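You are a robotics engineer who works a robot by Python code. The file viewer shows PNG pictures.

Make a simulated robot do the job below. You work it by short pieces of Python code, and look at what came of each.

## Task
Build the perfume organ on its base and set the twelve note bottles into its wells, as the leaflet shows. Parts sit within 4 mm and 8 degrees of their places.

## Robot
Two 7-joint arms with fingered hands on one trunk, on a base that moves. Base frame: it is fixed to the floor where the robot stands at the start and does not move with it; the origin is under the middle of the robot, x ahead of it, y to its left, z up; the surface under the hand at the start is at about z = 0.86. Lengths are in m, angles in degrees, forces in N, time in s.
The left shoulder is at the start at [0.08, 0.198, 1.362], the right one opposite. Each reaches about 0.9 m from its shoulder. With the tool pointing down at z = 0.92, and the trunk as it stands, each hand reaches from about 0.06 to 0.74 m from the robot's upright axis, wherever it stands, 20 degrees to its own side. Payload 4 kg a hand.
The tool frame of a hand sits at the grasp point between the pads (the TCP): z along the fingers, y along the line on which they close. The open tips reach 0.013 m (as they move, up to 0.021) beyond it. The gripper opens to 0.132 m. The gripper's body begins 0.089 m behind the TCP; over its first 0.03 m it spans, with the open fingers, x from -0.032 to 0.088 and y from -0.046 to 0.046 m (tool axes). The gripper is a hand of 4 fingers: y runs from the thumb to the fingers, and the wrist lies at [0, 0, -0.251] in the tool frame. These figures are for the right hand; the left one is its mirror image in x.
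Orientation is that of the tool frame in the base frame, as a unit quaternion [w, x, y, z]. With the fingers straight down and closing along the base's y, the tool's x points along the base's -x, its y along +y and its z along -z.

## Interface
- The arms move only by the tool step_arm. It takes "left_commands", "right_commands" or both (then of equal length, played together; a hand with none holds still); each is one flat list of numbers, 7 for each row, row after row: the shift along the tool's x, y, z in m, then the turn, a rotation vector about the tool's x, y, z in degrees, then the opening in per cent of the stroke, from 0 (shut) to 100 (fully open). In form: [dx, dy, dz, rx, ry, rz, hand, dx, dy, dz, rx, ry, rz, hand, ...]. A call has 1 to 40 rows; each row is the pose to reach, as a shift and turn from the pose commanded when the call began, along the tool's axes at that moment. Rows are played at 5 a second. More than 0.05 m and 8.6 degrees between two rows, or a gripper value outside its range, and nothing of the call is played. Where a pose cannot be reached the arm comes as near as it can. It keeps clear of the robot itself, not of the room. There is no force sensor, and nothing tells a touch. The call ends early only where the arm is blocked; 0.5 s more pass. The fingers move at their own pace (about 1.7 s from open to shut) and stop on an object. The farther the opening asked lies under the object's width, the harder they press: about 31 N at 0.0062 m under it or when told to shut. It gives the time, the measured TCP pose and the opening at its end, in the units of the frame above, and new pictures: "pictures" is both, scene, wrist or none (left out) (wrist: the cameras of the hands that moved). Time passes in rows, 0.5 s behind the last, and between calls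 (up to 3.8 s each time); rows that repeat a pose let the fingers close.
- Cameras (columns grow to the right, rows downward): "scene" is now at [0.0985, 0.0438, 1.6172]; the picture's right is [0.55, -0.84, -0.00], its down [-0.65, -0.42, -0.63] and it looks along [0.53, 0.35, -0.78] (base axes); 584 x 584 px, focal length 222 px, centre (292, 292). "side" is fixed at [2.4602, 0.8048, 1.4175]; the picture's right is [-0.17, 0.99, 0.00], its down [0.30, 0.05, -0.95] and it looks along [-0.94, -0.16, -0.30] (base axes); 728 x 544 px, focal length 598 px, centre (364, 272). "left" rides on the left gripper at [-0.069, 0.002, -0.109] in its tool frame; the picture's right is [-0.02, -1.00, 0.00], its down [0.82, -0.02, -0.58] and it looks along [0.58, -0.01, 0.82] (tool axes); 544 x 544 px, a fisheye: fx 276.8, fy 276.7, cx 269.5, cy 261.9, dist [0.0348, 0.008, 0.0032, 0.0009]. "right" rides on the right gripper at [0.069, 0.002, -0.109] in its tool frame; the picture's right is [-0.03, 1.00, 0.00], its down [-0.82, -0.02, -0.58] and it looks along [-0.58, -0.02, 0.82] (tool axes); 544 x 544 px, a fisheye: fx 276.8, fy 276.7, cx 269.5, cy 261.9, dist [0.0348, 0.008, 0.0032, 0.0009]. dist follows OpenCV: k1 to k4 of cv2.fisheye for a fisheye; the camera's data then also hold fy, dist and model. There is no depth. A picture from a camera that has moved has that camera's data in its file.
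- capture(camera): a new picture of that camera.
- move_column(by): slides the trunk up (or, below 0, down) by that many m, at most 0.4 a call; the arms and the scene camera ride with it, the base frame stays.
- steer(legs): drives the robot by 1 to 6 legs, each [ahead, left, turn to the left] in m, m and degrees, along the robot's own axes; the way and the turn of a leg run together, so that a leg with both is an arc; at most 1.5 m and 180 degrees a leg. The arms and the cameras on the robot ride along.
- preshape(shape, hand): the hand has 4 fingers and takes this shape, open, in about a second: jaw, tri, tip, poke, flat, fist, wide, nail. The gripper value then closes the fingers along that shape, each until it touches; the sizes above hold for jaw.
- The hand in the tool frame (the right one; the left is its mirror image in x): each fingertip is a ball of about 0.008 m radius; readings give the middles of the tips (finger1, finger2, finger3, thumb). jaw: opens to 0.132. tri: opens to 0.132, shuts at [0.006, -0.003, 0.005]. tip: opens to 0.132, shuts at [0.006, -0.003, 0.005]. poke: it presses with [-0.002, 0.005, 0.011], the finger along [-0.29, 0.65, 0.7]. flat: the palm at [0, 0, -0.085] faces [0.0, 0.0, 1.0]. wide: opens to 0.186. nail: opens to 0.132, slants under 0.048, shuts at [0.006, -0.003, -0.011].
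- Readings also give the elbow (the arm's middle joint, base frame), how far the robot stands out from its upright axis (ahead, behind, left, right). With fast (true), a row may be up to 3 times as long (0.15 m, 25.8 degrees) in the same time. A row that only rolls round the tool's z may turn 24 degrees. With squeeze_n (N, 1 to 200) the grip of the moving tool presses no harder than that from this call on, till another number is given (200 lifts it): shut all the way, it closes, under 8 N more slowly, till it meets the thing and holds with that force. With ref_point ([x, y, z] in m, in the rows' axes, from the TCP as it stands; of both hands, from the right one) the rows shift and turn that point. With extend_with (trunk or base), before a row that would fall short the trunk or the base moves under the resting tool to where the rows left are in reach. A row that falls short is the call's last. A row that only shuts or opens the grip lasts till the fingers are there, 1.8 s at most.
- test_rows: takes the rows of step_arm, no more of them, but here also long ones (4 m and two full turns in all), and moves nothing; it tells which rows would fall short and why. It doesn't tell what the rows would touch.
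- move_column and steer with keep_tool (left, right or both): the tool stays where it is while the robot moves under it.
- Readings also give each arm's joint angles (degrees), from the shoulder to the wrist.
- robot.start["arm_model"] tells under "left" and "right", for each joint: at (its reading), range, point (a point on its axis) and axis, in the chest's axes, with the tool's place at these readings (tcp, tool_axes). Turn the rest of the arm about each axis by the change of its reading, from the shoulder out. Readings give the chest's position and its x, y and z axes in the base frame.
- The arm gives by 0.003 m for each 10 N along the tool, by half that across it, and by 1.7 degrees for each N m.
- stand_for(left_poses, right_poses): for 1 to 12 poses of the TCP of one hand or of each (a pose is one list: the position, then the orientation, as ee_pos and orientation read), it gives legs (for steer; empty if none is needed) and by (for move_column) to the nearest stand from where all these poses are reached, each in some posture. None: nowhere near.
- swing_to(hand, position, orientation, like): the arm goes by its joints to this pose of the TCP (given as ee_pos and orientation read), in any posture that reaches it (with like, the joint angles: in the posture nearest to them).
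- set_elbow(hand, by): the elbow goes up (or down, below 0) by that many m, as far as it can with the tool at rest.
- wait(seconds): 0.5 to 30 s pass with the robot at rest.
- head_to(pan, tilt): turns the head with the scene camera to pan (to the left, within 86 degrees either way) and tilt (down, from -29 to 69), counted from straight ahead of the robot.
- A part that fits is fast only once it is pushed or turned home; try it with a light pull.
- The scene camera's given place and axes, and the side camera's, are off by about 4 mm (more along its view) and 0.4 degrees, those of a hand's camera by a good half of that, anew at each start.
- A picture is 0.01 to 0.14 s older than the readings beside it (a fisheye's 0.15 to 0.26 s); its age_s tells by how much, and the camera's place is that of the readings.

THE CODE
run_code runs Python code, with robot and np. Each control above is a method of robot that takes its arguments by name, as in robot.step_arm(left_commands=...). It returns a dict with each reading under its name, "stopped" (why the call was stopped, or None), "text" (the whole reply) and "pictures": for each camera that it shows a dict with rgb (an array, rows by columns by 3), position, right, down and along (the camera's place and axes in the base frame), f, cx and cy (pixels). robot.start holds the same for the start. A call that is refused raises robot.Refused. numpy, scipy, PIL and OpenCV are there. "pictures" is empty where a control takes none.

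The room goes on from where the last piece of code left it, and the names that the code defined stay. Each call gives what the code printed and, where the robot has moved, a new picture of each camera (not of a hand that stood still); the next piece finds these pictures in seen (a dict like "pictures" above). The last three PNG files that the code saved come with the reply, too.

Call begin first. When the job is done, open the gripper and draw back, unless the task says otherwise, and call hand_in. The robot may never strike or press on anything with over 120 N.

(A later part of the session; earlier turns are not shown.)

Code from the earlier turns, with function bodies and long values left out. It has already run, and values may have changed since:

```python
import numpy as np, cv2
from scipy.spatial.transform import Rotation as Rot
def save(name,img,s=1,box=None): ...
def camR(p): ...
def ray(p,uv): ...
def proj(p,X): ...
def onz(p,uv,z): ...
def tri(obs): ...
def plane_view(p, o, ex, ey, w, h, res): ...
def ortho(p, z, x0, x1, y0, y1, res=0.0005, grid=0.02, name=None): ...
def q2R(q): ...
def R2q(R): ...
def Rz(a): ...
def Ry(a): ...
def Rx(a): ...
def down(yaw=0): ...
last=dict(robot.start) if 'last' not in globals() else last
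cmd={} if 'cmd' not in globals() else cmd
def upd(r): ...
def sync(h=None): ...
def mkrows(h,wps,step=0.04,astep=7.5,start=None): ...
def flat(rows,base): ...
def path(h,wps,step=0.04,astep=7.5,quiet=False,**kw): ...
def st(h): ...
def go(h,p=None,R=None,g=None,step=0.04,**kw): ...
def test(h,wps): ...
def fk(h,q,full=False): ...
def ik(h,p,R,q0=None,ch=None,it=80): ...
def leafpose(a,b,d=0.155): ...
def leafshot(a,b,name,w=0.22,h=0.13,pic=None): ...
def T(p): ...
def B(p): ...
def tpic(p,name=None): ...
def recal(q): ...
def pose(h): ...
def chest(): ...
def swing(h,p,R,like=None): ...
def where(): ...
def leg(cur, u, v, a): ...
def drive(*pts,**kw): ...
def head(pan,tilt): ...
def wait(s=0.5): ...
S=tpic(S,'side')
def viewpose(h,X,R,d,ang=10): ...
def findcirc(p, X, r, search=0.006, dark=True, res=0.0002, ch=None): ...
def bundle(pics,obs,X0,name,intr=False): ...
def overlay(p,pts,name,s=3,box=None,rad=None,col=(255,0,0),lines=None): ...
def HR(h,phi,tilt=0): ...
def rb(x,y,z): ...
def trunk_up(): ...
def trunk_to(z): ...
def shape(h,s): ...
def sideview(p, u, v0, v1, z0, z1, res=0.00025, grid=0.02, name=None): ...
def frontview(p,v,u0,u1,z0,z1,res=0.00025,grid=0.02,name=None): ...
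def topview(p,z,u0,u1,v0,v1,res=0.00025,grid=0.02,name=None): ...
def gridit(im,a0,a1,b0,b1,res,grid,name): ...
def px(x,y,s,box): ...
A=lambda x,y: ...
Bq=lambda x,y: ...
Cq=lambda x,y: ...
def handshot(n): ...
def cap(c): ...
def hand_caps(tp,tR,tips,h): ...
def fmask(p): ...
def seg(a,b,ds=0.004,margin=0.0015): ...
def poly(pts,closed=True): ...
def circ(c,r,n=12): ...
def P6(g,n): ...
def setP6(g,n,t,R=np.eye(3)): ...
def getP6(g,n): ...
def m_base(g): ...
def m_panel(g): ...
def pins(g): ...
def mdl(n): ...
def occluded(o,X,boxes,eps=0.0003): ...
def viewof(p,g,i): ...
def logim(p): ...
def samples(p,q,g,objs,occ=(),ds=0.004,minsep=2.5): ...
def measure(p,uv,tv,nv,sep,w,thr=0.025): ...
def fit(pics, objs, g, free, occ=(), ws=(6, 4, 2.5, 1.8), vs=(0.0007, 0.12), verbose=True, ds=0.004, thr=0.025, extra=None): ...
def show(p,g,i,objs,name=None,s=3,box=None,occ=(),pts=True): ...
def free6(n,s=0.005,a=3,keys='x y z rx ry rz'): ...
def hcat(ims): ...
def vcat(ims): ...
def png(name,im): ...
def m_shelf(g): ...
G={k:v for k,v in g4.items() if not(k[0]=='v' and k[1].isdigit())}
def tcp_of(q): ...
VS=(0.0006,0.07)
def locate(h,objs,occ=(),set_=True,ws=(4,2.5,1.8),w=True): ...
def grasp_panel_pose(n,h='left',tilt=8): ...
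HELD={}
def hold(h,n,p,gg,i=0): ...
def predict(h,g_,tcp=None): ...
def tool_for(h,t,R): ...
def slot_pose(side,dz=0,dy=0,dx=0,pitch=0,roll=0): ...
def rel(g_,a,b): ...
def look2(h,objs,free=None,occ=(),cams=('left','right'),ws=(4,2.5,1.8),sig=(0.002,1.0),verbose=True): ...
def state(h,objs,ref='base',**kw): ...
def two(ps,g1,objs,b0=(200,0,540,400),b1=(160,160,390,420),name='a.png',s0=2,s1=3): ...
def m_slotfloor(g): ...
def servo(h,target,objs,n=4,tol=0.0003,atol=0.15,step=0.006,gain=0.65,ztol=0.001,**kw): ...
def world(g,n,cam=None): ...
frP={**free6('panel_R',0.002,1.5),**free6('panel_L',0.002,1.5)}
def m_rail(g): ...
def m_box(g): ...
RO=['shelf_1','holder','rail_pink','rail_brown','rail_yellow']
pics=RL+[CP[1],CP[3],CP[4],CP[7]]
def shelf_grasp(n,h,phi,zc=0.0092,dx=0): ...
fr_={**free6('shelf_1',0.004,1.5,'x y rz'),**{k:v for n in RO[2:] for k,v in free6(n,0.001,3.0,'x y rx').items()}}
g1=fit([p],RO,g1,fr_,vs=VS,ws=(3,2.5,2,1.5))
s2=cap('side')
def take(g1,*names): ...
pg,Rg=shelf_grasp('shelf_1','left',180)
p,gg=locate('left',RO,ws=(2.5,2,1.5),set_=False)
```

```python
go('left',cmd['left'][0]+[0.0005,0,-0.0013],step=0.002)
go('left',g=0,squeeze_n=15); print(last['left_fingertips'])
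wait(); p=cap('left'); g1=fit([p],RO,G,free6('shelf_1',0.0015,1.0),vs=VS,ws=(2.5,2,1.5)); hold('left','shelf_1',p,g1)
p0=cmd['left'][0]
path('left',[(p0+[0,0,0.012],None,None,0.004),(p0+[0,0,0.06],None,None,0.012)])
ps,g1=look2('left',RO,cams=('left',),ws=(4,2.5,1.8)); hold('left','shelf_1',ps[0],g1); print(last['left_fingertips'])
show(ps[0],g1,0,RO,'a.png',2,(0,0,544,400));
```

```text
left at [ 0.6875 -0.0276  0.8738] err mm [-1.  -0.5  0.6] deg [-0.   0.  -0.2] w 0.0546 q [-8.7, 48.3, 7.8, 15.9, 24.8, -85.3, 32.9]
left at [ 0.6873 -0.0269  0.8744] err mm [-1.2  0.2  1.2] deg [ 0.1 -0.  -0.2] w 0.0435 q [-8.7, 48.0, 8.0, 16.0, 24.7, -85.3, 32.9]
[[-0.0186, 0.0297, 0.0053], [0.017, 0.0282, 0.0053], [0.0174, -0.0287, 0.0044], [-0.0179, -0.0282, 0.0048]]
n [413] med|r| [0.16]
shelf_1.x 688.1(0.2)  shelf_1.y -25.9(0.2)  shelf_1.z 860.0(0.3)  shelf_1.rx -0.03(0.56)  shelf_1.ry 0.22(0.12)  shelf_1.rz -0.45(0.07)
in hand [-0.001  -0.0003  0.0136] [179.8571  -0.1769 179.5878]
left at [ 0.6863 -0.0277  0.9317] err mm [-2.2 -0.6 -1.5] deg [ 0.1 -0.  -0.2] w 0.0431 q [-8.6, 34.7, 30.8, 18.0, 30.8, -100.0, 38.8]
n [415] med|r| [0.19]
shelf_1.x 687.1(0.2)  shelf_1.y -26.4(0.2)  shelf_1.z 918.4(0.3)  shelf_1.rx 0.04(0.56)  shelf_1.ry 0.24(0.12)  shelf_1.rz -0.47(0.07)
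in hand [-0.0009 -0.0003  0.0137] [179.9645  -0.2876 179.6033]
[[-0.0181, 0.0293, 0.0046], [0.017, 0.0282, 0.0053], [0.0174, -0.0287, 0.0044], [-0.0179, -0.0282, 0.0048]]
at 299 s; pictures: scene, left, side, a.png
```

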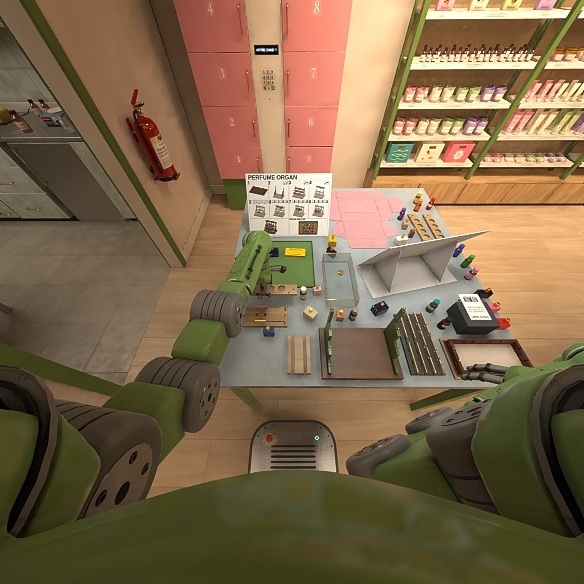

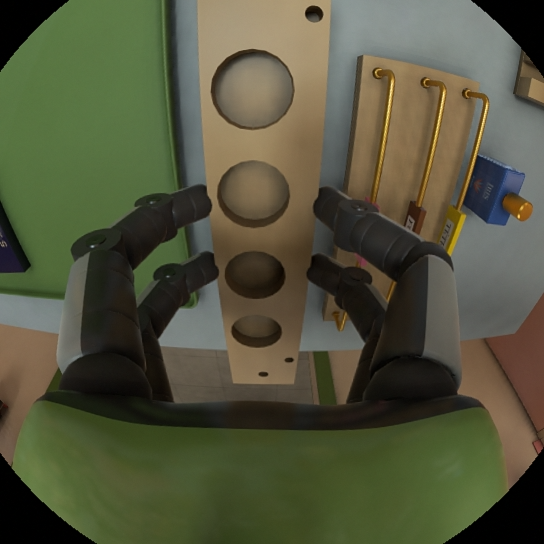

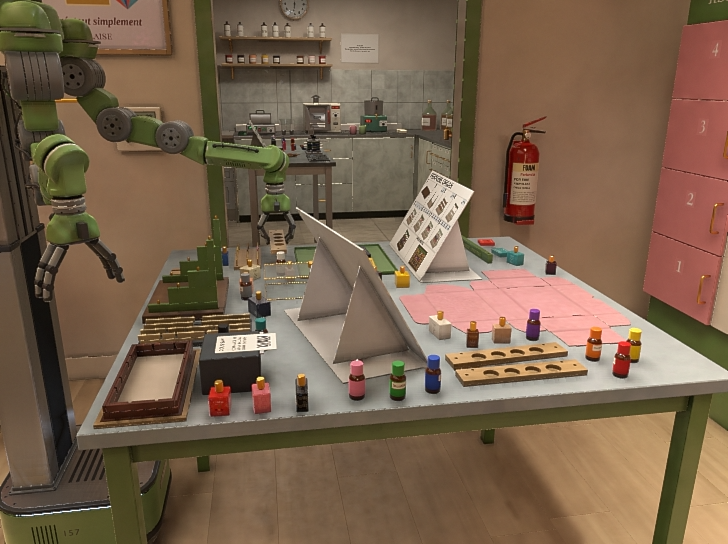

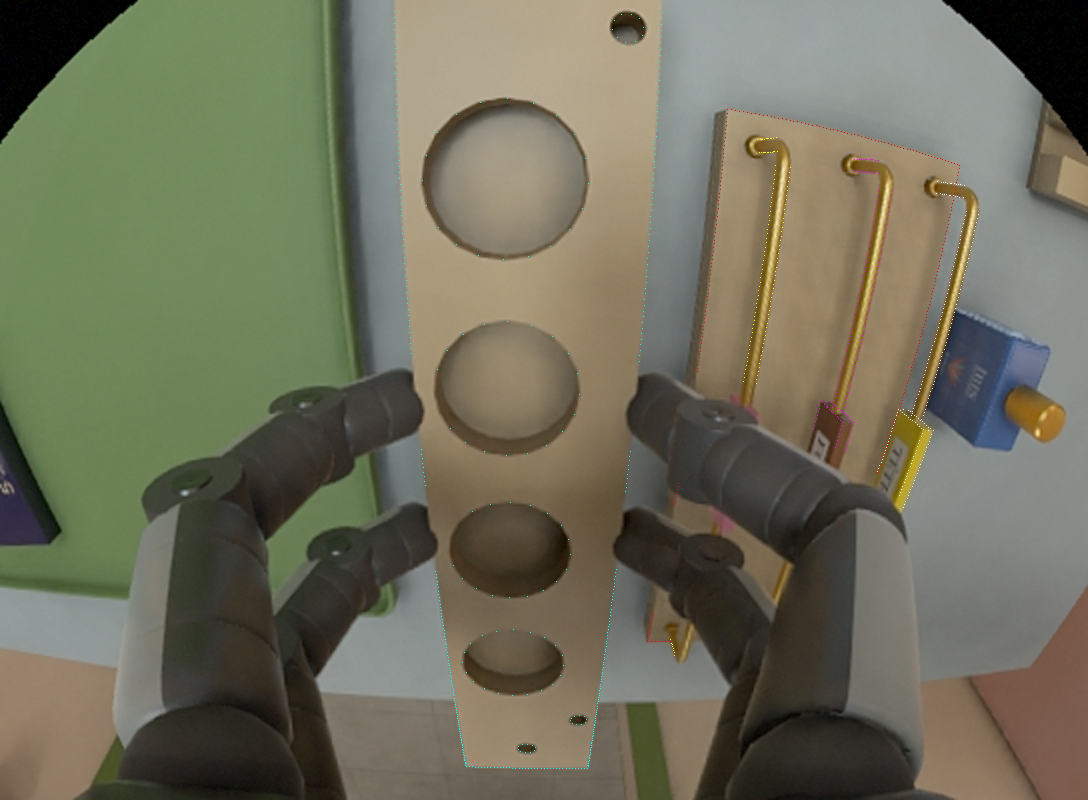

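```python
path('left',[([0.66,-0.04,0.99],None),([0.66,-0.22,0.99],None)],step=0.025)
drive((0.82,-0.87,90),(0.99,-0.86,90))
print(pose('left')[0])
def pin_xyz(g_,n,i):
    t,R=P6(g_,n); y,z=pins(g_)[i]; return t+R@np.array([0,y,z])
def seat_pose(i,dz=0,g_=None,pitch=0):
    g_=g_ or G; a,b=pin_xyz(g_,'panel_L',i),pin_xyz(g_,'panel_R',i); d=b-a
    return (a+b)/2+[0,0,dz],Rz(np.degrees(np.arctan2(d[1],d[0])))@Ry(pitch)
for i in range(4): print(pin_xyz(G,'panel_L',i),pin_xyz(G,'panel_R',i),np.linalg.norm(pin_xyz(G,'panel_L',i)-pin_xyz(G,'panel_R',i)))
tp,tR=tool_for('left',*seat_pose(0,0.035))
path('left',[([tp[0],-0.42,0.975],tR),(tp+[0,-0.02,0.01],tR)],step=0.025)
Ro=HR('right',125,40); po=[1.215,-0.44,0.93]; print(ik('right',po,Ro))
test('right',[([1.33,-0.47,0.99],HR('right',100,20)),(po,Ro)])
```

```text
left at [ 0.6573 -0.2188  0.993 ] err mm [-2.7  1.2  3. ] deg [-0.   0.  -0.2] w 0.0433 q [-8.8, -32.6, 85.3, 49.4, 45.5, -127.6, 53.7]
robot [ 0.82  -0.869 90.1  ] out [0.511, 0.275, 0.275, 0.623]
robot [ 0.993 -0.861 90.4  ] out [0.513, 0.275, 0.275, 0.625]
[ 0.8506 -0.4124  0.9932]
[ 0.9234 -0.3302  0.8981] [ 1.1532 -0.3335  0.8981] 0.2298432383157904
[ 0.9241 -0.2802  0.9386] [ 1.1542 -0.2834  0.9384] 0.23015555821550765
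[ 0.9248 -0.2303  0.979 ] [ 1.1553 -0.2334  0.9787] 0.2304680248778121
[ 0.9254 -0.1972  1.0553] [ 1.1559 -0.2001  1.0548] 0.23049182134501048
left at [ 1.0358 -0.3506  0.958 ] err mm [-1.5  0.9  1.2] deg [-0.2 -0.1 -0. ] w 0.0433 q [-29.7, 5.4, 62.2, 24.8, 37.2, -112.5, 65.1]
(array([ 23.1559,  -0.3543, -19.4028, 136.6573, 162.    , 124.3212,  -3.4655]), np.float64(0.07413649822832068))
right hand would fall short: row 5, 6 (row 5: joint 5 at its end (1 is at the shoulder); short by 0.007 m and 2.0 degrees; another posture of the arm reaches the last pose; with extend_with the robot looks for a place from which the rows are in reach)
right fingertips at the last pose, as now bent (base frame): [[1.254, -0.066, 0.915], [1.232, -0.05, 0.938], [1.316, 0.071, 0.939], [1.339, 0.055, 0.915]]
at 309 s; pictures: scene, right, left, side
```

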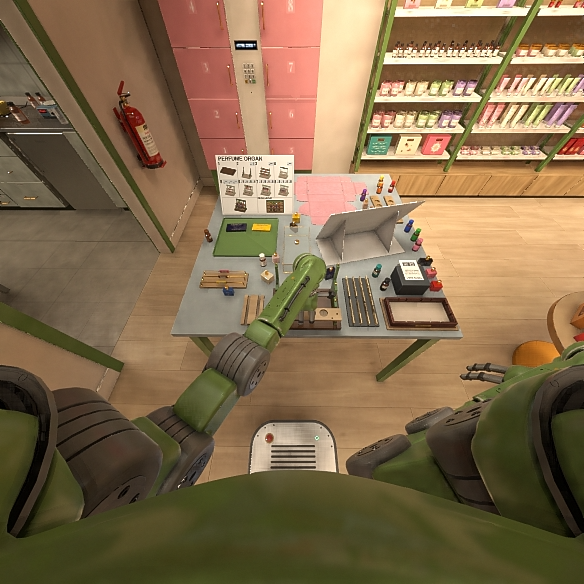

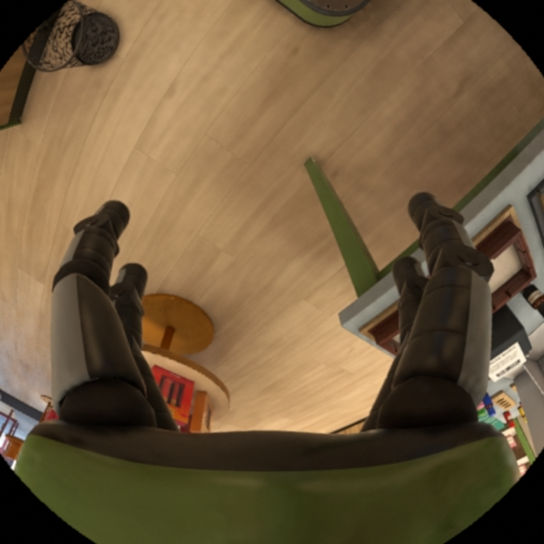

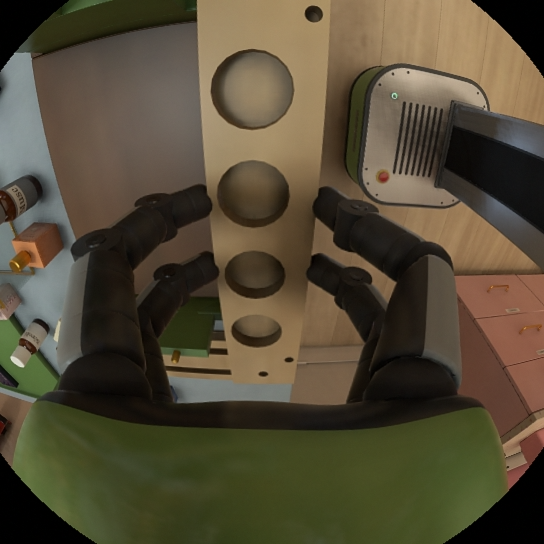

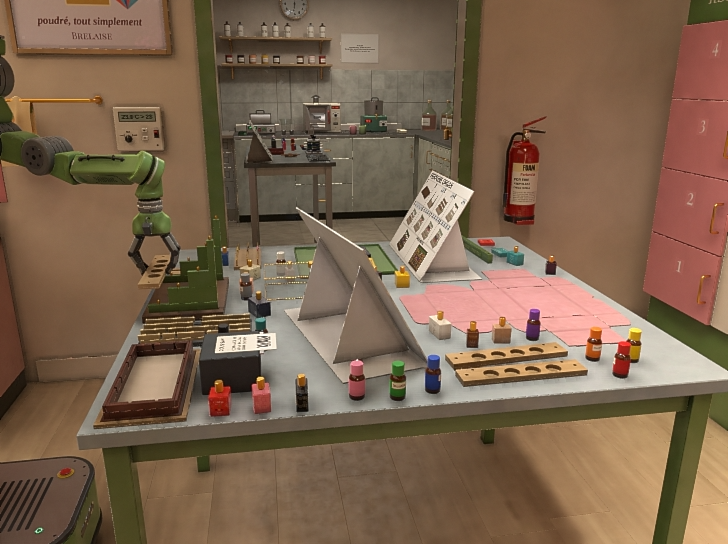

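```python
Ro=HR('right',160,28); po=[1.235,-0.355,0.945]
test('right',[([1.38,-0.45,1.0],HR('right',110,10)),(po,Ro)])
path('right',[([1.38,-0.45,1.0],HR('right',110,10)),([1.28,-0.37,0.98],Ro),(po,Ro)],step=0.03)
O1=['base','panel_L','panel_R','shelf_1']
ps,g1=look2('left',O1,free={**free6('panel_R',0.0005,0.5,'x y ry rz'),**free6('panel_L',0.0005,0.5,'x y ry rz')})
two(ps,g1,O1,(0,0,400,400),(60,60,400,420),s0=2,s1=2)
```

```text
every row is in reach
right fingertips at the last pose, as now bent (base frame): [[1.291, 0.013, 0.933], [1.259, 0.013, 0.95], [1.259, 0.161, 0.95], [1.291, 0.161, 0.933]]
right at [ 1.2312 -0.3539  0.9457] err mm [-3.8  1.1  0.7] deg [-0.1 -0.2 -0.1] w 0.1304 q [22.4, -9.3, 47.6, 63.0, 164.1, 125.7, -40.8]
n [305, 442] med|r| [0.14, 0.25]
shelf_1.x 1036.2(0.2)  shelf_1.y -349.5(0.2)  shelf_1.z 943.5(0.2)  shelf_1.rx 0.26(0.39)  shelf_1.ry -0.08(0.08)  shelf_1.rz -0.68(0.07)  panel_R.x 1154.8(0.3)  panel_R.y -275.6(0.2)  panel_R.ry 0.23(0.25)  panel_R.rz -0.93(0.21)  panel_L.x 924.0(0.4)  panel_L.y -272.0(0.3)  panel_L.ry 0.38(0.33)  panel_L.rz -0.72(0.40)
at 314 s; pictures: scene, right, side, a.png
```

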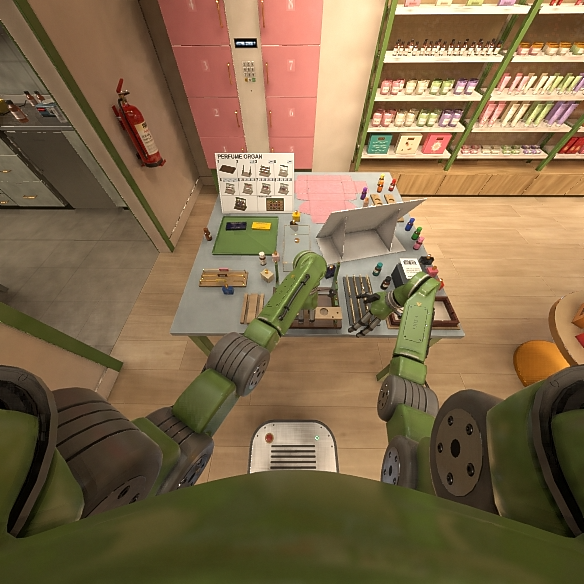

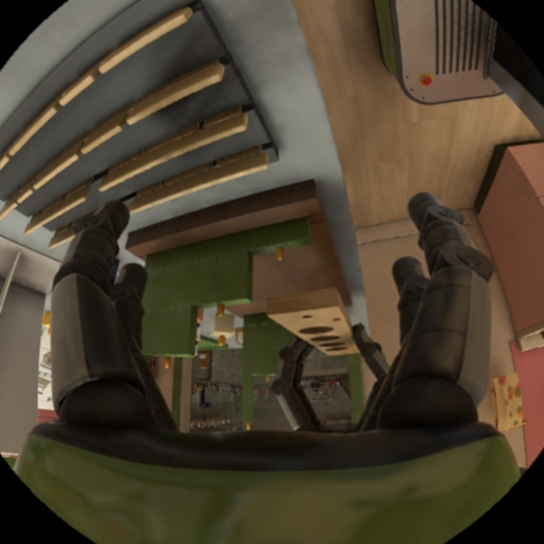

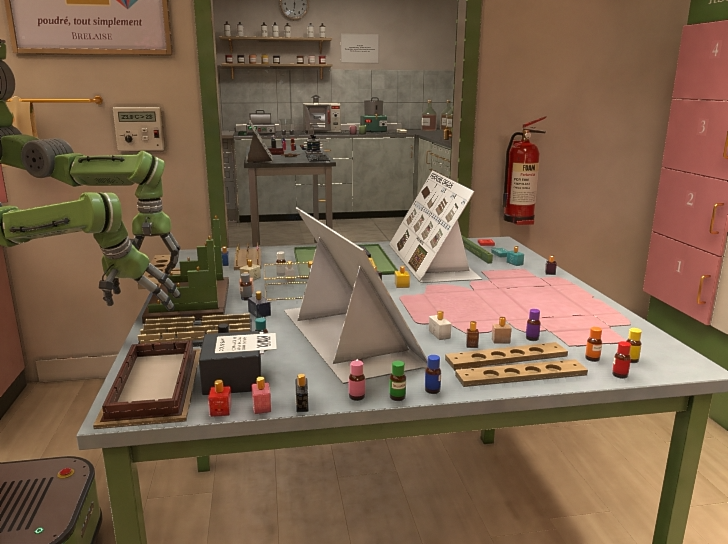

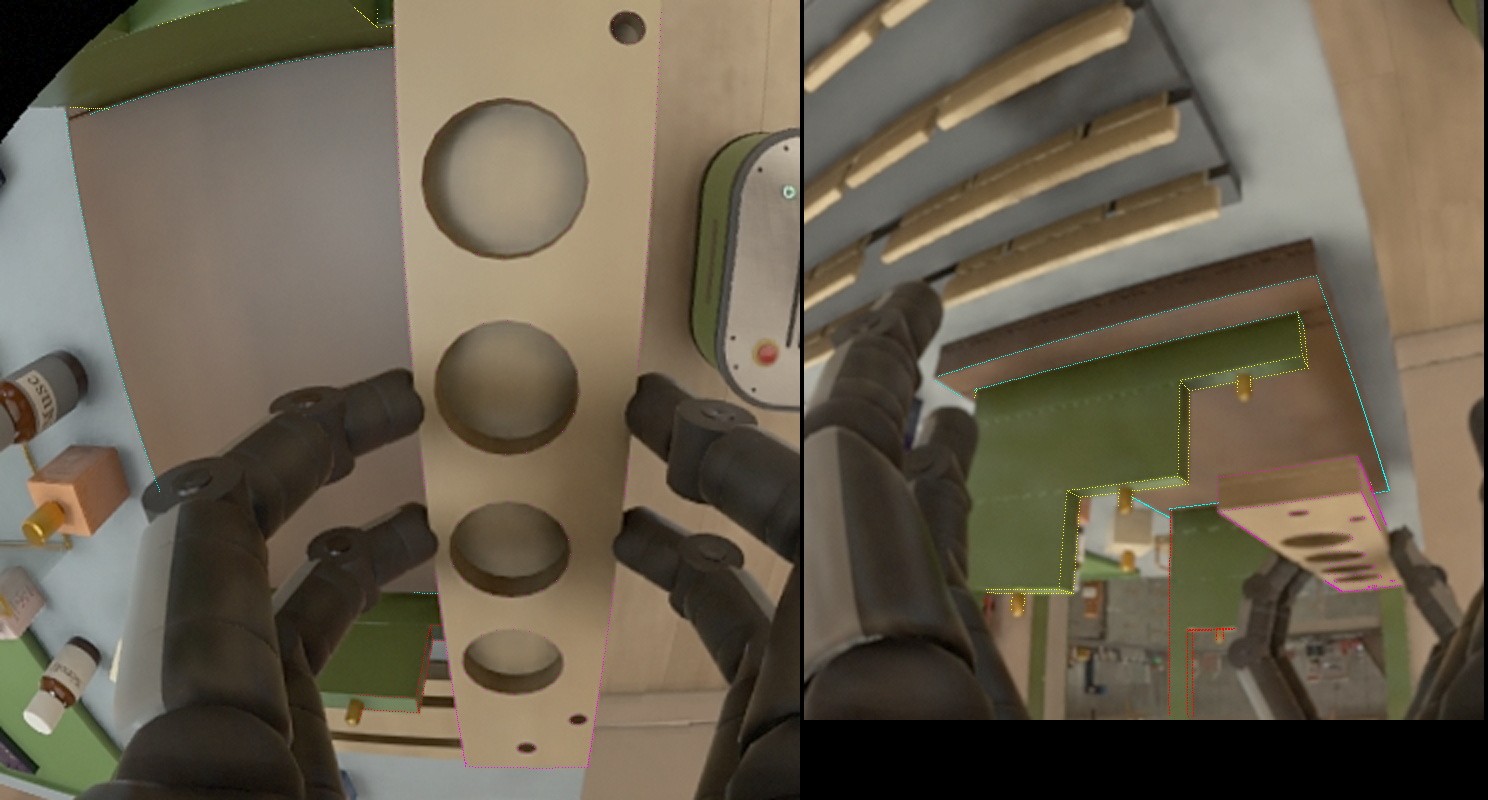

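```python
hold('left','shelf_1',ps[0],g1)
t,R=seat_pose(0,0.014)
ps,g1=servo('left',(t+[0,-0.004,0],R),O1,n=2,step=0.008)
ps,g1=servo('left',seat_pose(0,0.0125),O1,n=7,tol=0.0003,atol=0.1,step=0.003)
def seat_state(h,i,objs,**kw):
    ps,g1=look2(h,objs,verbose=False,**kw); j=[p['cam'] for p in ps].index(h); nm=HELD[h][0]
    tp,tR=tcp_of(viewof(ps[j],g1,j)); t,R=P6(g1,nm)
    eL=t+R@[-0.115,0,0]-pin_xyz(g1,'panel_L',i); eR=t+R@[0.115,0,0]-pin_xyz(g1,'panel_R',i)
    print(' L mm',(eL*1000).round(1),'R mm',(eR*1000).round(1),'roll',round(g1[nm+'.rx'],2),'| tcp-cmd',((tp-cmd[h][0])*1000).round(1),'| inhand',(tR.T@(t-tp)*1000).round(1),np.degrees(Rot.from_matrix((tR.T@R)@HELD[h][2].T).as_rotvec()).round(2),'med',[round(float(np.median(np.abs(r))),2) for r in fit.r])
    seat_state.e=(eL,eR); return ps,g1
go('left',*tool_for('left',*seat_pose(0,0.007)),step=0.001,quiet=True)
ps,g1=seat_state('left',0,O1)
two(ps,g1,O1,(0,0,400,400),(160,160,390,420),s0=2,s1=3)
```

```text
in hand [-0.001  -0.0001  0.0138] [-179.7246   -0.317   179.5883]
 servo err mm [ -2.61 -13.38  31.16] deg [ 0.37 -0.1   0.16] med [0.16, 0.28] inhand [-1.  -0.1 13.8]
 servo err mm [-0.81 -1.07  0.79] deg [ 0.12 -0.14  0.09] med [0.12, 0.3] inhand [-1.  -0.2 13.8]
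 servo err mm [-0.8  -4.97  2.31] deg [ 0.04 -0.14  0.1 ] med [0.12, 0.28] inhand [-1.  -0.2 13.8]
 servo err mm [ 0.76 -0.52  0.44] deg [ 0.17 -0.18  0.09] med [0.13, 0.33] inhand [-1.  -0.2 13.7]
 servo err mm [-0.1   0.71 -0.5 ] deg [ 0.22 -0.13 -0.44] med [0.12, 0.28] inhand [-1.  -0.3 13.7]
 servo err mm [ 0.52 -0.53  0.3 ] deg [-0.3  -0.18  0.04] med [0.14, 0.29] inhand [-1.1 -0.3 13.7]
 servo err mm [ 0.5  -0.3   0.19] deg [ 0.03 -0.09  0.02] med [0.13, 0.33] inhand [-1.1 -0.3 13.7]
 servo err mm [-0.55  1.04  0.01] deg [ 0.16 -0.13 -0.19] med [0.14, 0.3] inhand [-1.1 -0.3 13.7]
 servo err mm [-0.62  0.11  0.95] deg [ 0.18  0.42 -0.03] med [0.13, 0.31] inhand [-1.1 -0.3 13.7]
 L mm [-0.2  1.1  5.5] R mm [-0.   0.5  6.7] roll 0.12 | tcp-cmd [-0.2  0.8 -1. ] | inhand [-1.2 -0.3 13.6] [-0.   -0.3   0.06] med [0.15, 0.32]
at 326 s; pictures: scene, left, side, a.png
```

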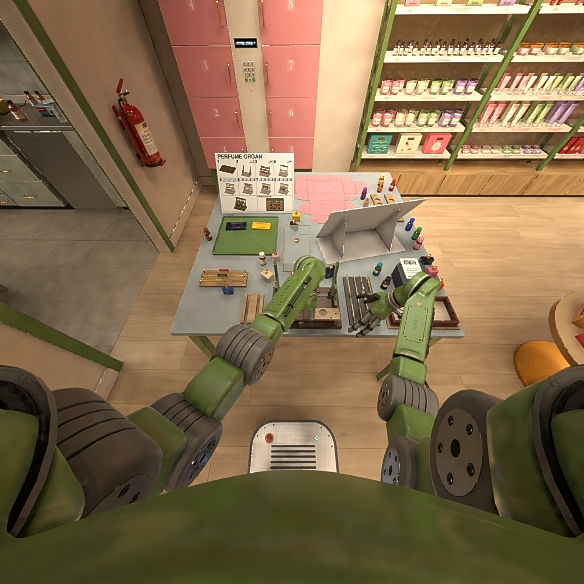

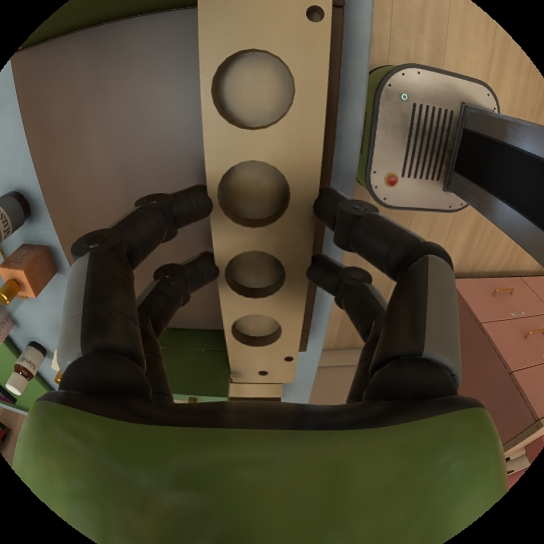

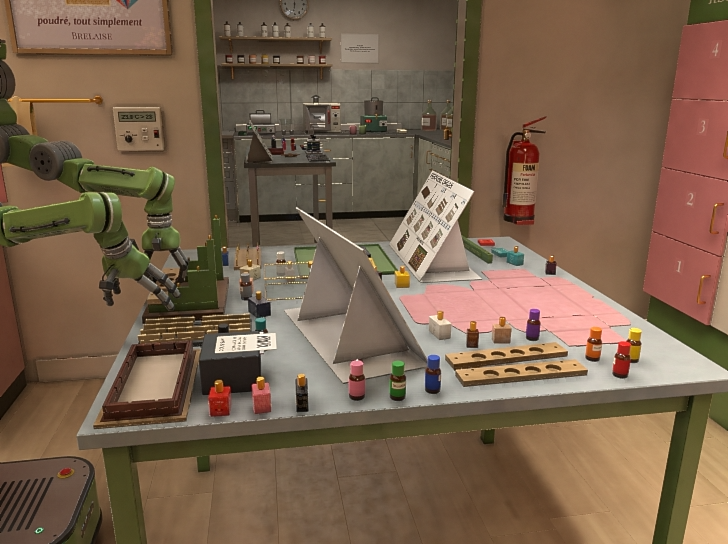

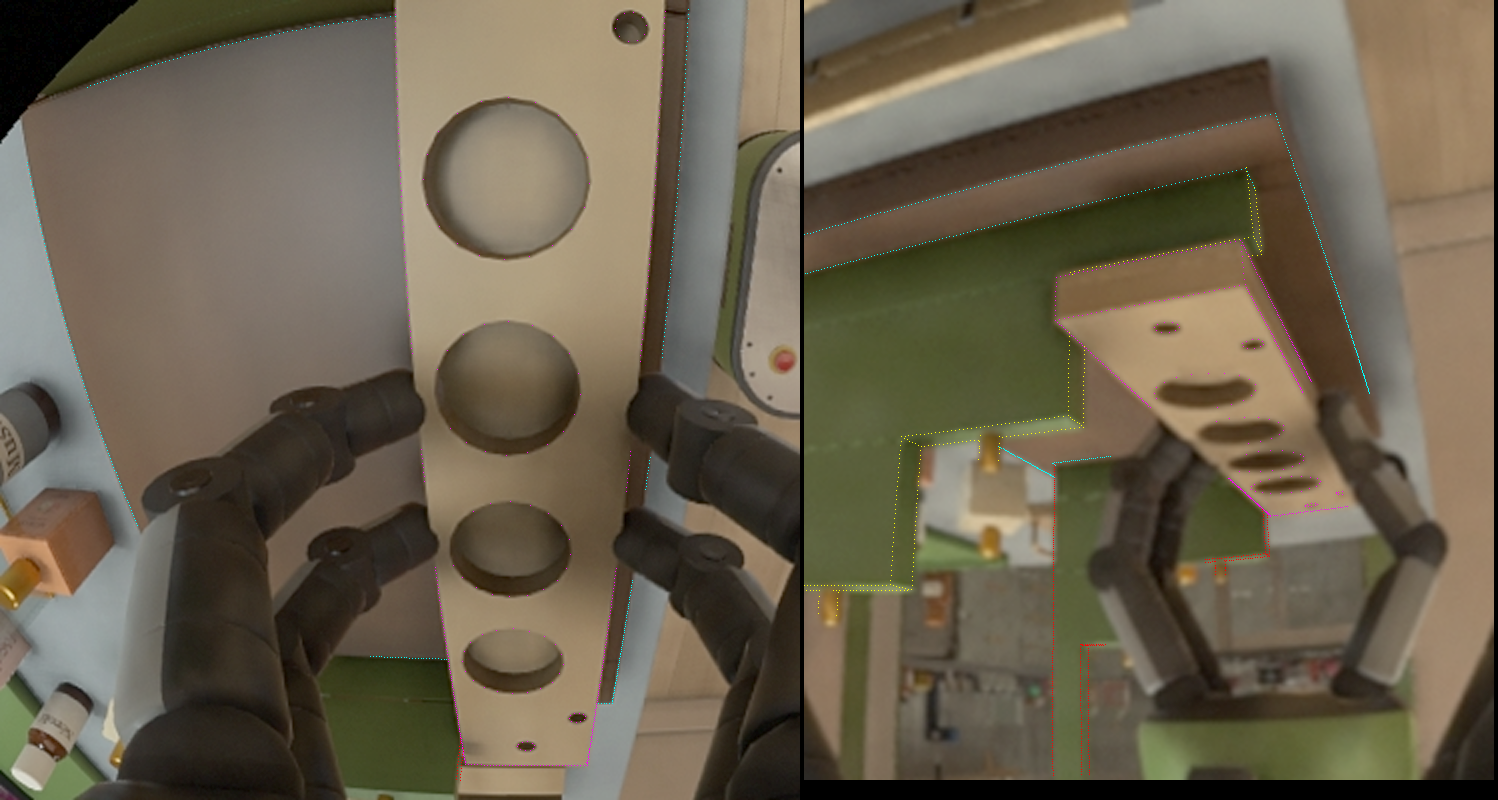

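```python
t,R=seat_pose(0,0.002); go('left',*tool_for('left',t+[0,-0.0006,0],R),step=0.001,quiet=True)
ps,g1=seat_state('left',0,O1)
t,R=seat_pose(0,-0.003); go('left',*tool_for('left',t+[0,-0.0006,0],R),step=0.001,quiet=True)
ps,g1=seat_state('left',0,O1)
two(ps,g1,O1,(0,0,400,400),(160,160,390,420),s0=2,s1=3)
```

```text
L mm [ 0.3 -0.7  2.5] R mm [ 0.4 -0.9  2.2] roll 0.39 | tcp-cmd [ 0.3 -0.4  0.3] | inhand [-1.1 -0.2 13.6] [-0.28  0.13  0.04] med [0.14, 0.32]
 L mm [ 0.5 -0.7  2.4] R mm [ 0.7 -0.9  1.7] roll 0.44 | tcp-cmd [ 0.6 -0.2  4.4] | inhand [-1.  -0.3 13. ] [-0.23  0.22  0.02] med [0.14, 0.31]
at 329 s; pictures: scene, left, side, a.png
```

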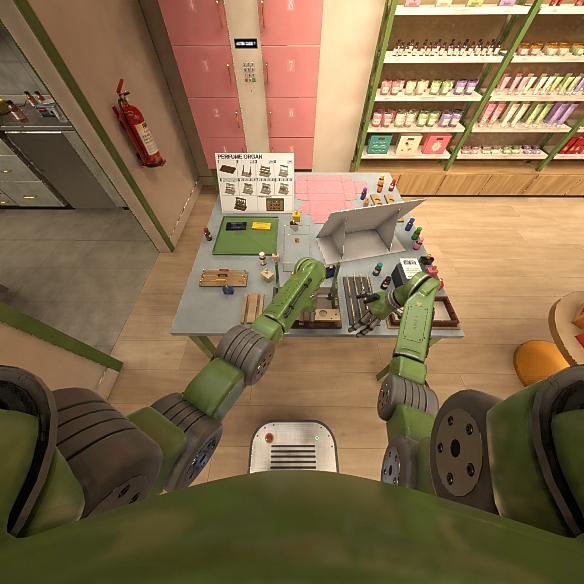

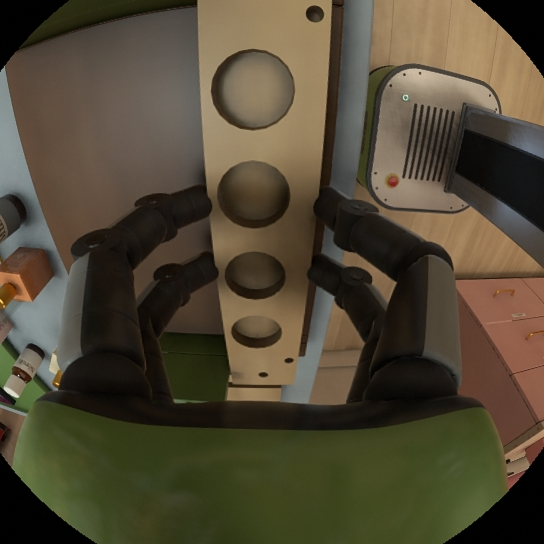

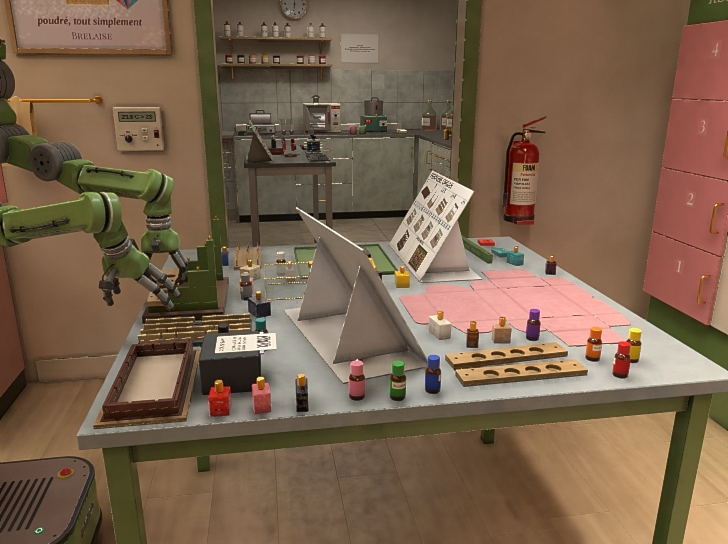

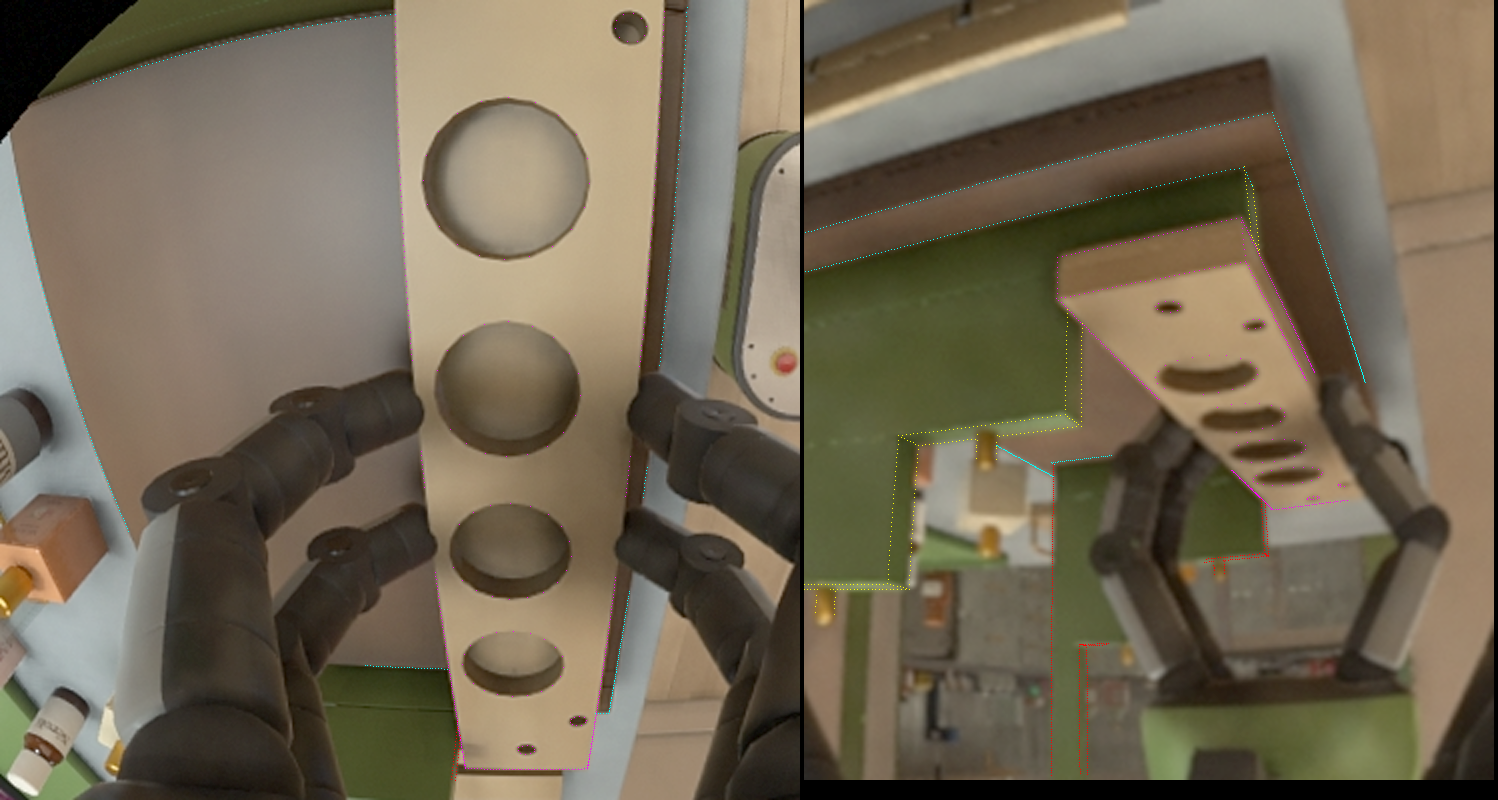

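```python
t,R=seat_pose(0,0.0012); go('left',*tool_for('left',t+[0,-0.0003,0],R),step=0.002,quiet=True)
go('left',g=50)
p0,R0=cmd['left']
path('left',[(p0+[0,0,0.03],None,None,0.008),(p0+[0,-0.02,0.08],None,None,0.02)])
take(g1,'shelf_1')
path('right',[([1.28,-0.37,0.98],None),([1.36,-0.45,1.0],HR('right',110,10))],step=0.03)
go('left',[1.03,-0.40,0.99],HR('left',90,25),g=100)
FP=[]
for p,R in [([1.04,-0.40,0.96],HR('left',90,40)),([1.09,-0.42,0.93],HR('left',75,50))]:
    print(ik('left',p,R)); go('left',p,R); wait(); FP.append(cap('left'))
g1=fit(FP,O1,G,{**frP,**free6('shelf_1',0.002,1.0)},vs=VS,ws=(3,2.5,1.8))
t,R=P6(g1,'shelf_1'); print((t+R@[-0.115,0,0]-pin_xyz(g1,'panel_L',0))*1000,(t+R@[0.115,0,0]-pin_xyz(g1,'panel_R',0))*1000)
save('a.png',FP[1],3,(80,60,480,330)); show(FP[1],g1,1,O1,'b.png',3,(80,60,480,330));
```

```text
left at [ 1.0384 -0.3328  0.9119] err mm [ 1.2 -1.1 -1.1] deg [-0.1  0.  -0.1] w 0.0651 q [-29.1, 13.3, 51.6, 21.7, 33.4, -105.1, 60.9]
left at [ 1.0378 -0.3527  0.9925] err mm [ 0.6 -1.  -0.5] deg [-0.1 -0.1 -0.1] w 0.0654 q [-30.0, 4.3, 70.7, 21.8, 41.2, -119.8, 69.5]
right at [ 1.3554 -0.449   1.0005] err mm [-4.6  1.   0.5] deg [-0.1 -0.2 -0.1] w 0.1304 q [32.7, -26.5, 60.2, 81.5, 134.4, 139.8, -13.1]
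left at [ 1.029  -0.4025  0.9907] err mm [-1.  -2.5  0.7] deg [-0.1 -0.3 -0.1] w 0.131 q [-41.4, -29.2, 71.1, 64.1, 17.0, -104.9, -17.5]
(array([-48.5609, -32.0172,  60.5244,  69.7512,  -5.5672, -85.184 , -14.1563]), np.float64(2.303541305951697e-05))
left at [ 1.0392 -0.4003  0.9603] err mm [-0.8 -0.3  0.3] deg [-0.1 -0.2  0.1] w 0.131 q [-48.8, -32.4, 61.3, 69.5, -5.4, -85.6, -13.7]
(array([-54.8859, -32.8316,  51.7485,  70.856 , -20.2675, -62.8174, -20.5946]), np.float64(9.585141391388417e-06))
left at [ 1.0878 -0.4222  0.931 ] err mm [-2.2 -2.2  1. ] deg [-0.2 -0.2  0. ] w 0.131 q [-55.3, -33.5, 52.3, 71.3, -20.1, -63.2, -20.4]
n [625, 425] med|r| [0.23, 0.24]
panel_R.x 1154.9(0.7)  panel_R.y -275.1(1.4)  panel_R.z 865.5(0.4)  panel_R.rx 0.08(0.33)  panel_R.ry 0.06(0.18)  panel_R.rz -1.14(0.18)  panel_L.x 923.9(0.8)  panel_L.y -271.2(1.6)  panel_L.z 865.2(0.4)  panel_L.rx 0.19(0.33)  panel_L.ry 0.37(0.21)  panel_L.rz -0.77(0.24)  shelf_1.x 1038.0(0.3)  shelf_1.y -333.3(0.4)  shelf_1.z 899.8(0.2)  shelf_1.rx 0.63(0.18)  shelf_1.ry -0.01(0.10)  shelf_1.rz -1.07(0.26)
[-0.2371 -1.6244  2.332 ] [-0.7679 -2.1336  1.9208]
at 342 s; pictures: scene, right, left, side, a.png, b.png
```

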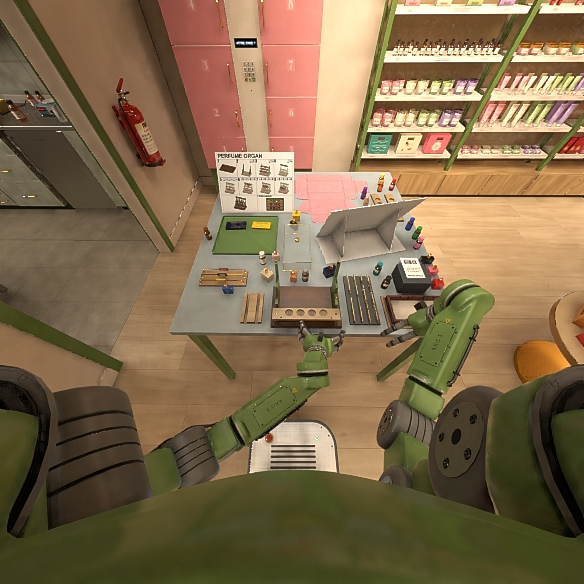

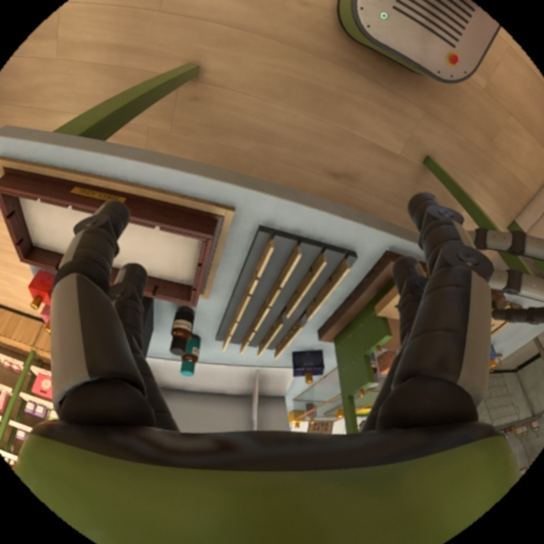

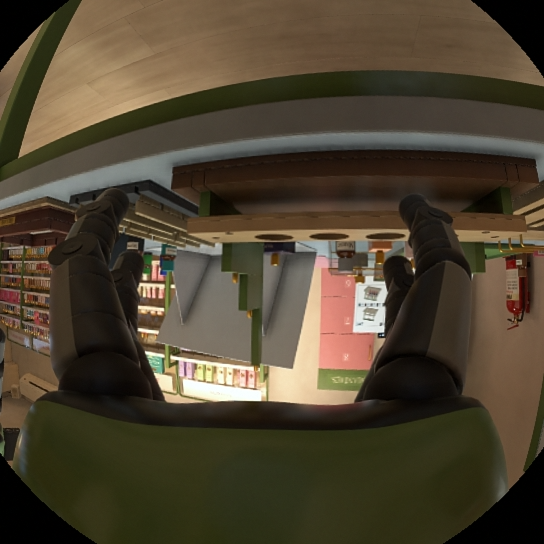

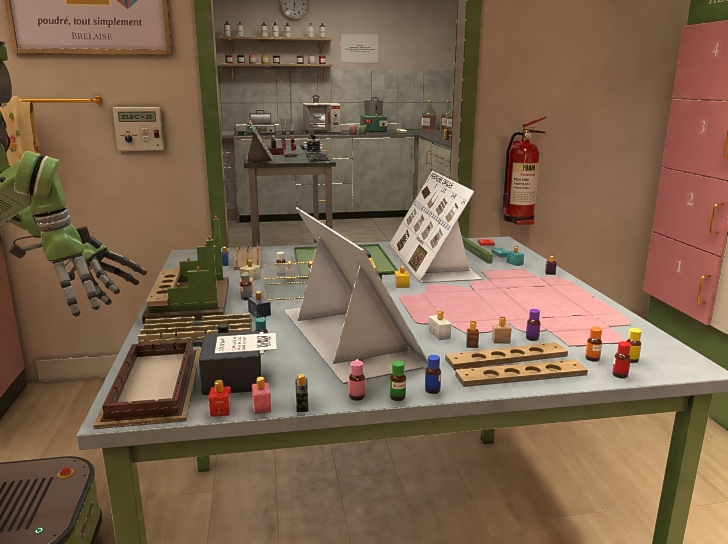

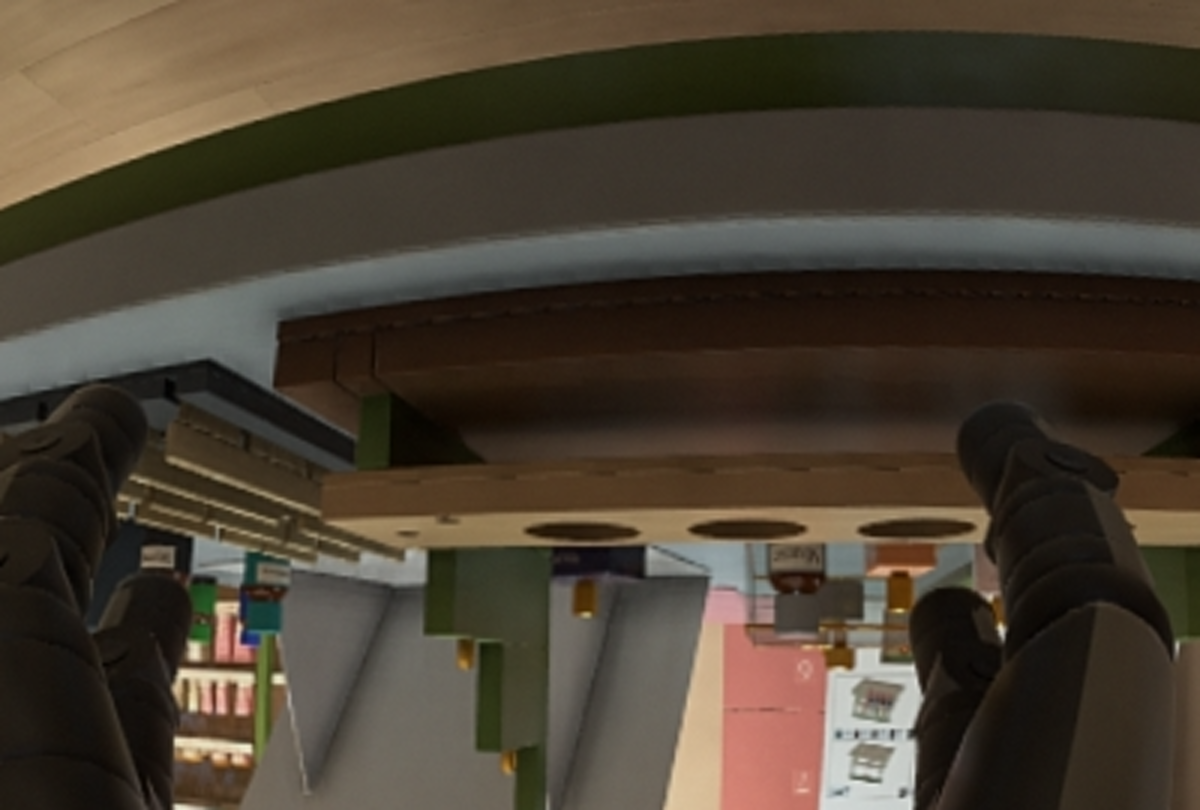

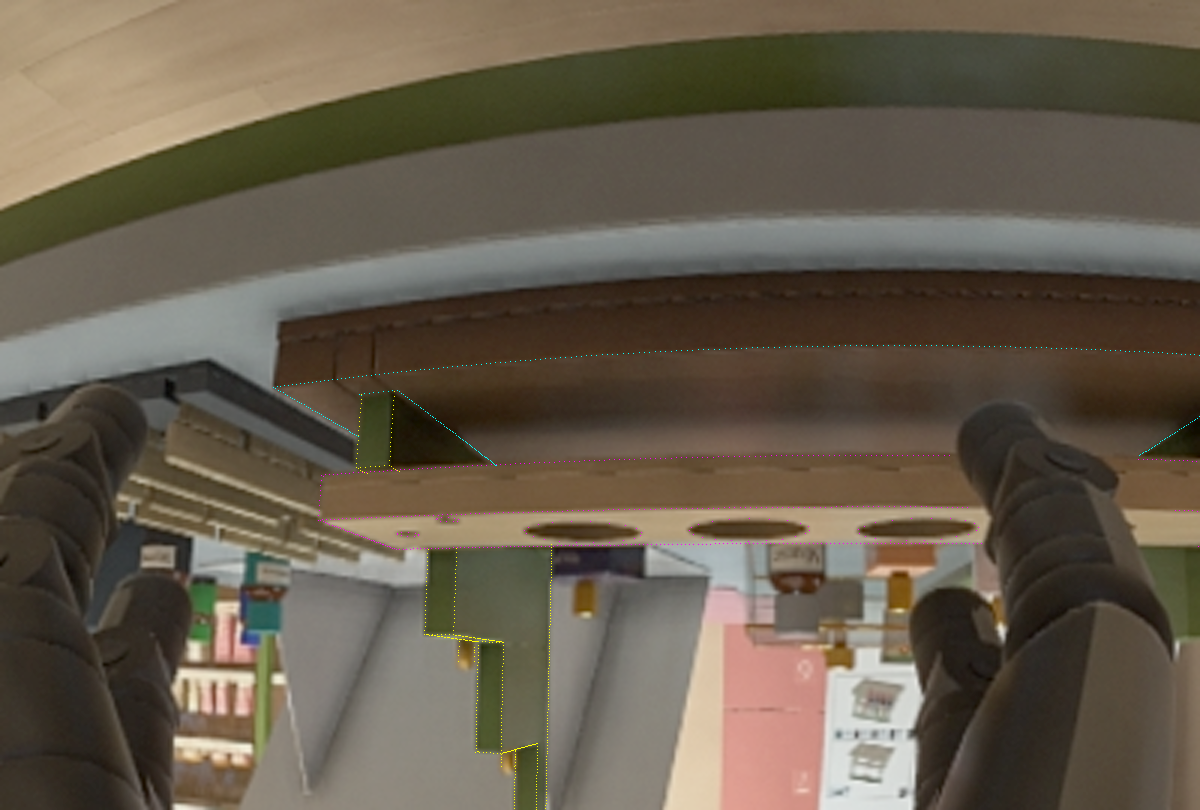

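```python
take(g1,'shelf_1')
go('left',cmd['left'][0]+[-0.02,-0.015,0.0])
def press_pose(h,n,side,top,inb=0.038,dy=0):
    t,R=P6(G,n); Rg=Rz(G[n+'.rz'])@HR(h,180 if side>0 else 0,0)
    return t+R@np.array([side*(0.115-inb),dy,top+0.013]),Rg
pp,Rp=press_pose('right','shelf_1',1,0.012); print(pp,ik('right',pp,Rp))
path('right',[([1.25,-0.36,1.03],Rp,0),(pp+[0,0,0.09],Rp,0),(pp+[0,0,0.02],Rp,0,0.02)],step=0.03,squeeze_n=30)
p,gg=locate('right',O1)
go('right',pp+[0,0,0.002],Rp,step=0.006)
def shelf_h(n,i,objs,cams=('left','right')):
    wait(); ps=[cap(c) for c in cams]; g1=fit(ps,objs,G,free6(n,0.002,1.0),vs=VS,ws=(4,2.5,1.8),verbose=False); t,R=P6(g1,n)
    print('  L',((t+R@[-0.115,0,0]-pin_xyz(g1,'panel_L',i))*1000).round(1),'R',((t+R@[0.115,0,0]-pin_xyz(g1,'panel_R',i))*1000).round(1),'roll',round(g1[n+'.rx'],2),[(c,((tcp_of(viewof(p,g1,j))[0]-cmd[c][0])*1000).round(1)) for j,(c,p) in enumerate(zip(cams,ps))],[round(float(np.median(np.abs(r))),2) for r in fit.r])
    return ps,g1
ps,g1=shelf_h('shelf_1',0,O1)
for d in (0.004,0.008):
    go('right',pp-[0,0,d],Rp,step=0.002,quiet=True); print(d,last['right_fingertips']); ps,g1=shelf_h('shelf_1',0,O1)
two(ps,g1,O1,(80,100,400,400),(100,0,440,420),s0=2,s1=2)
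```

```text
left at [ 1.071  -0.4364  0.9305] err mm [ 1.  -1.4  0.5] deg [-0.2 -0.2 -0.2] w 0.131 q [-55.7, -38.5, 52.9, 75.2, -20.6, -63.1, -19.6]
[ 1.115  -0.335   0.9249] (array([ -9.1365,  -0.9603,  47.4286,  53.2551, 136.5958, 124.1341, -32.9072]), np.float64(2.9394223410234427e-06))
right at [ 1.1112 -0.3336  0.9424] err mm [-3.8  1.4 -2.5] deg [-0.  -0.1  0.1] w 0.0 q [-9.5, -1.7, 49.9, 54.3, 133.6, 128.7, -35.4]
locate right [ 1.1091 -0.3321  0.9431] off cmd mm [-6.   2.9 -1.7] deg [-0.14 -0.29  0.04] n 374 med 0.33
right at [ 1.117  -0.3367  0.9291] err mm [ 2.  -1.7  2.2] deg [-0.  -0.1  0.1] w 0.0 q [-8.7, -2.2, 48.1, 55.0, 135.3, 126.0, -34.5]
  L [-0.7 -0.7  2.1] R [-0.6 -0.7  1.6] roll 0.96 [('left', array([-1.2, -1.6,  1. ])), ('right', array([ 1.4, -0.7,  1.7]))] [0.49, 0.42]
0.004 [[0.0179, 0.0033, 0.0047], [-0.0182, 0.0052, 0.0051], [-0.0185, -0.0041, 0.0047], [0.0182, -0.0045, 0.0035]]
  L [-0.4 -0.9  1.9] R [-0.2 -0.6  1.4] roll 0.78 [('left', array([-1.1, -2.2,  1.1])), ('right', array([ 0.5, -0.9,  5.9]))] [0.48, 0.44]
0.008 [[0.0179, 0.0036, 0.0031], [-0.0182, 0.0052, 0.0051], [-0.0185, -0.0041, 0.0047], [0.0181, -0.005, 0.0034]]
  L [-0.9 -0.7  1.8] R [-0.8 -0.3  1.2] roll 0.74 [('left', array([-1.3, -2.7,  1.5])), ('right', array([-0.2, -0.9,  8.9]))] [0.33, 0.46]
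at 353 s; pictures: scene, right, left, side, a.png
```

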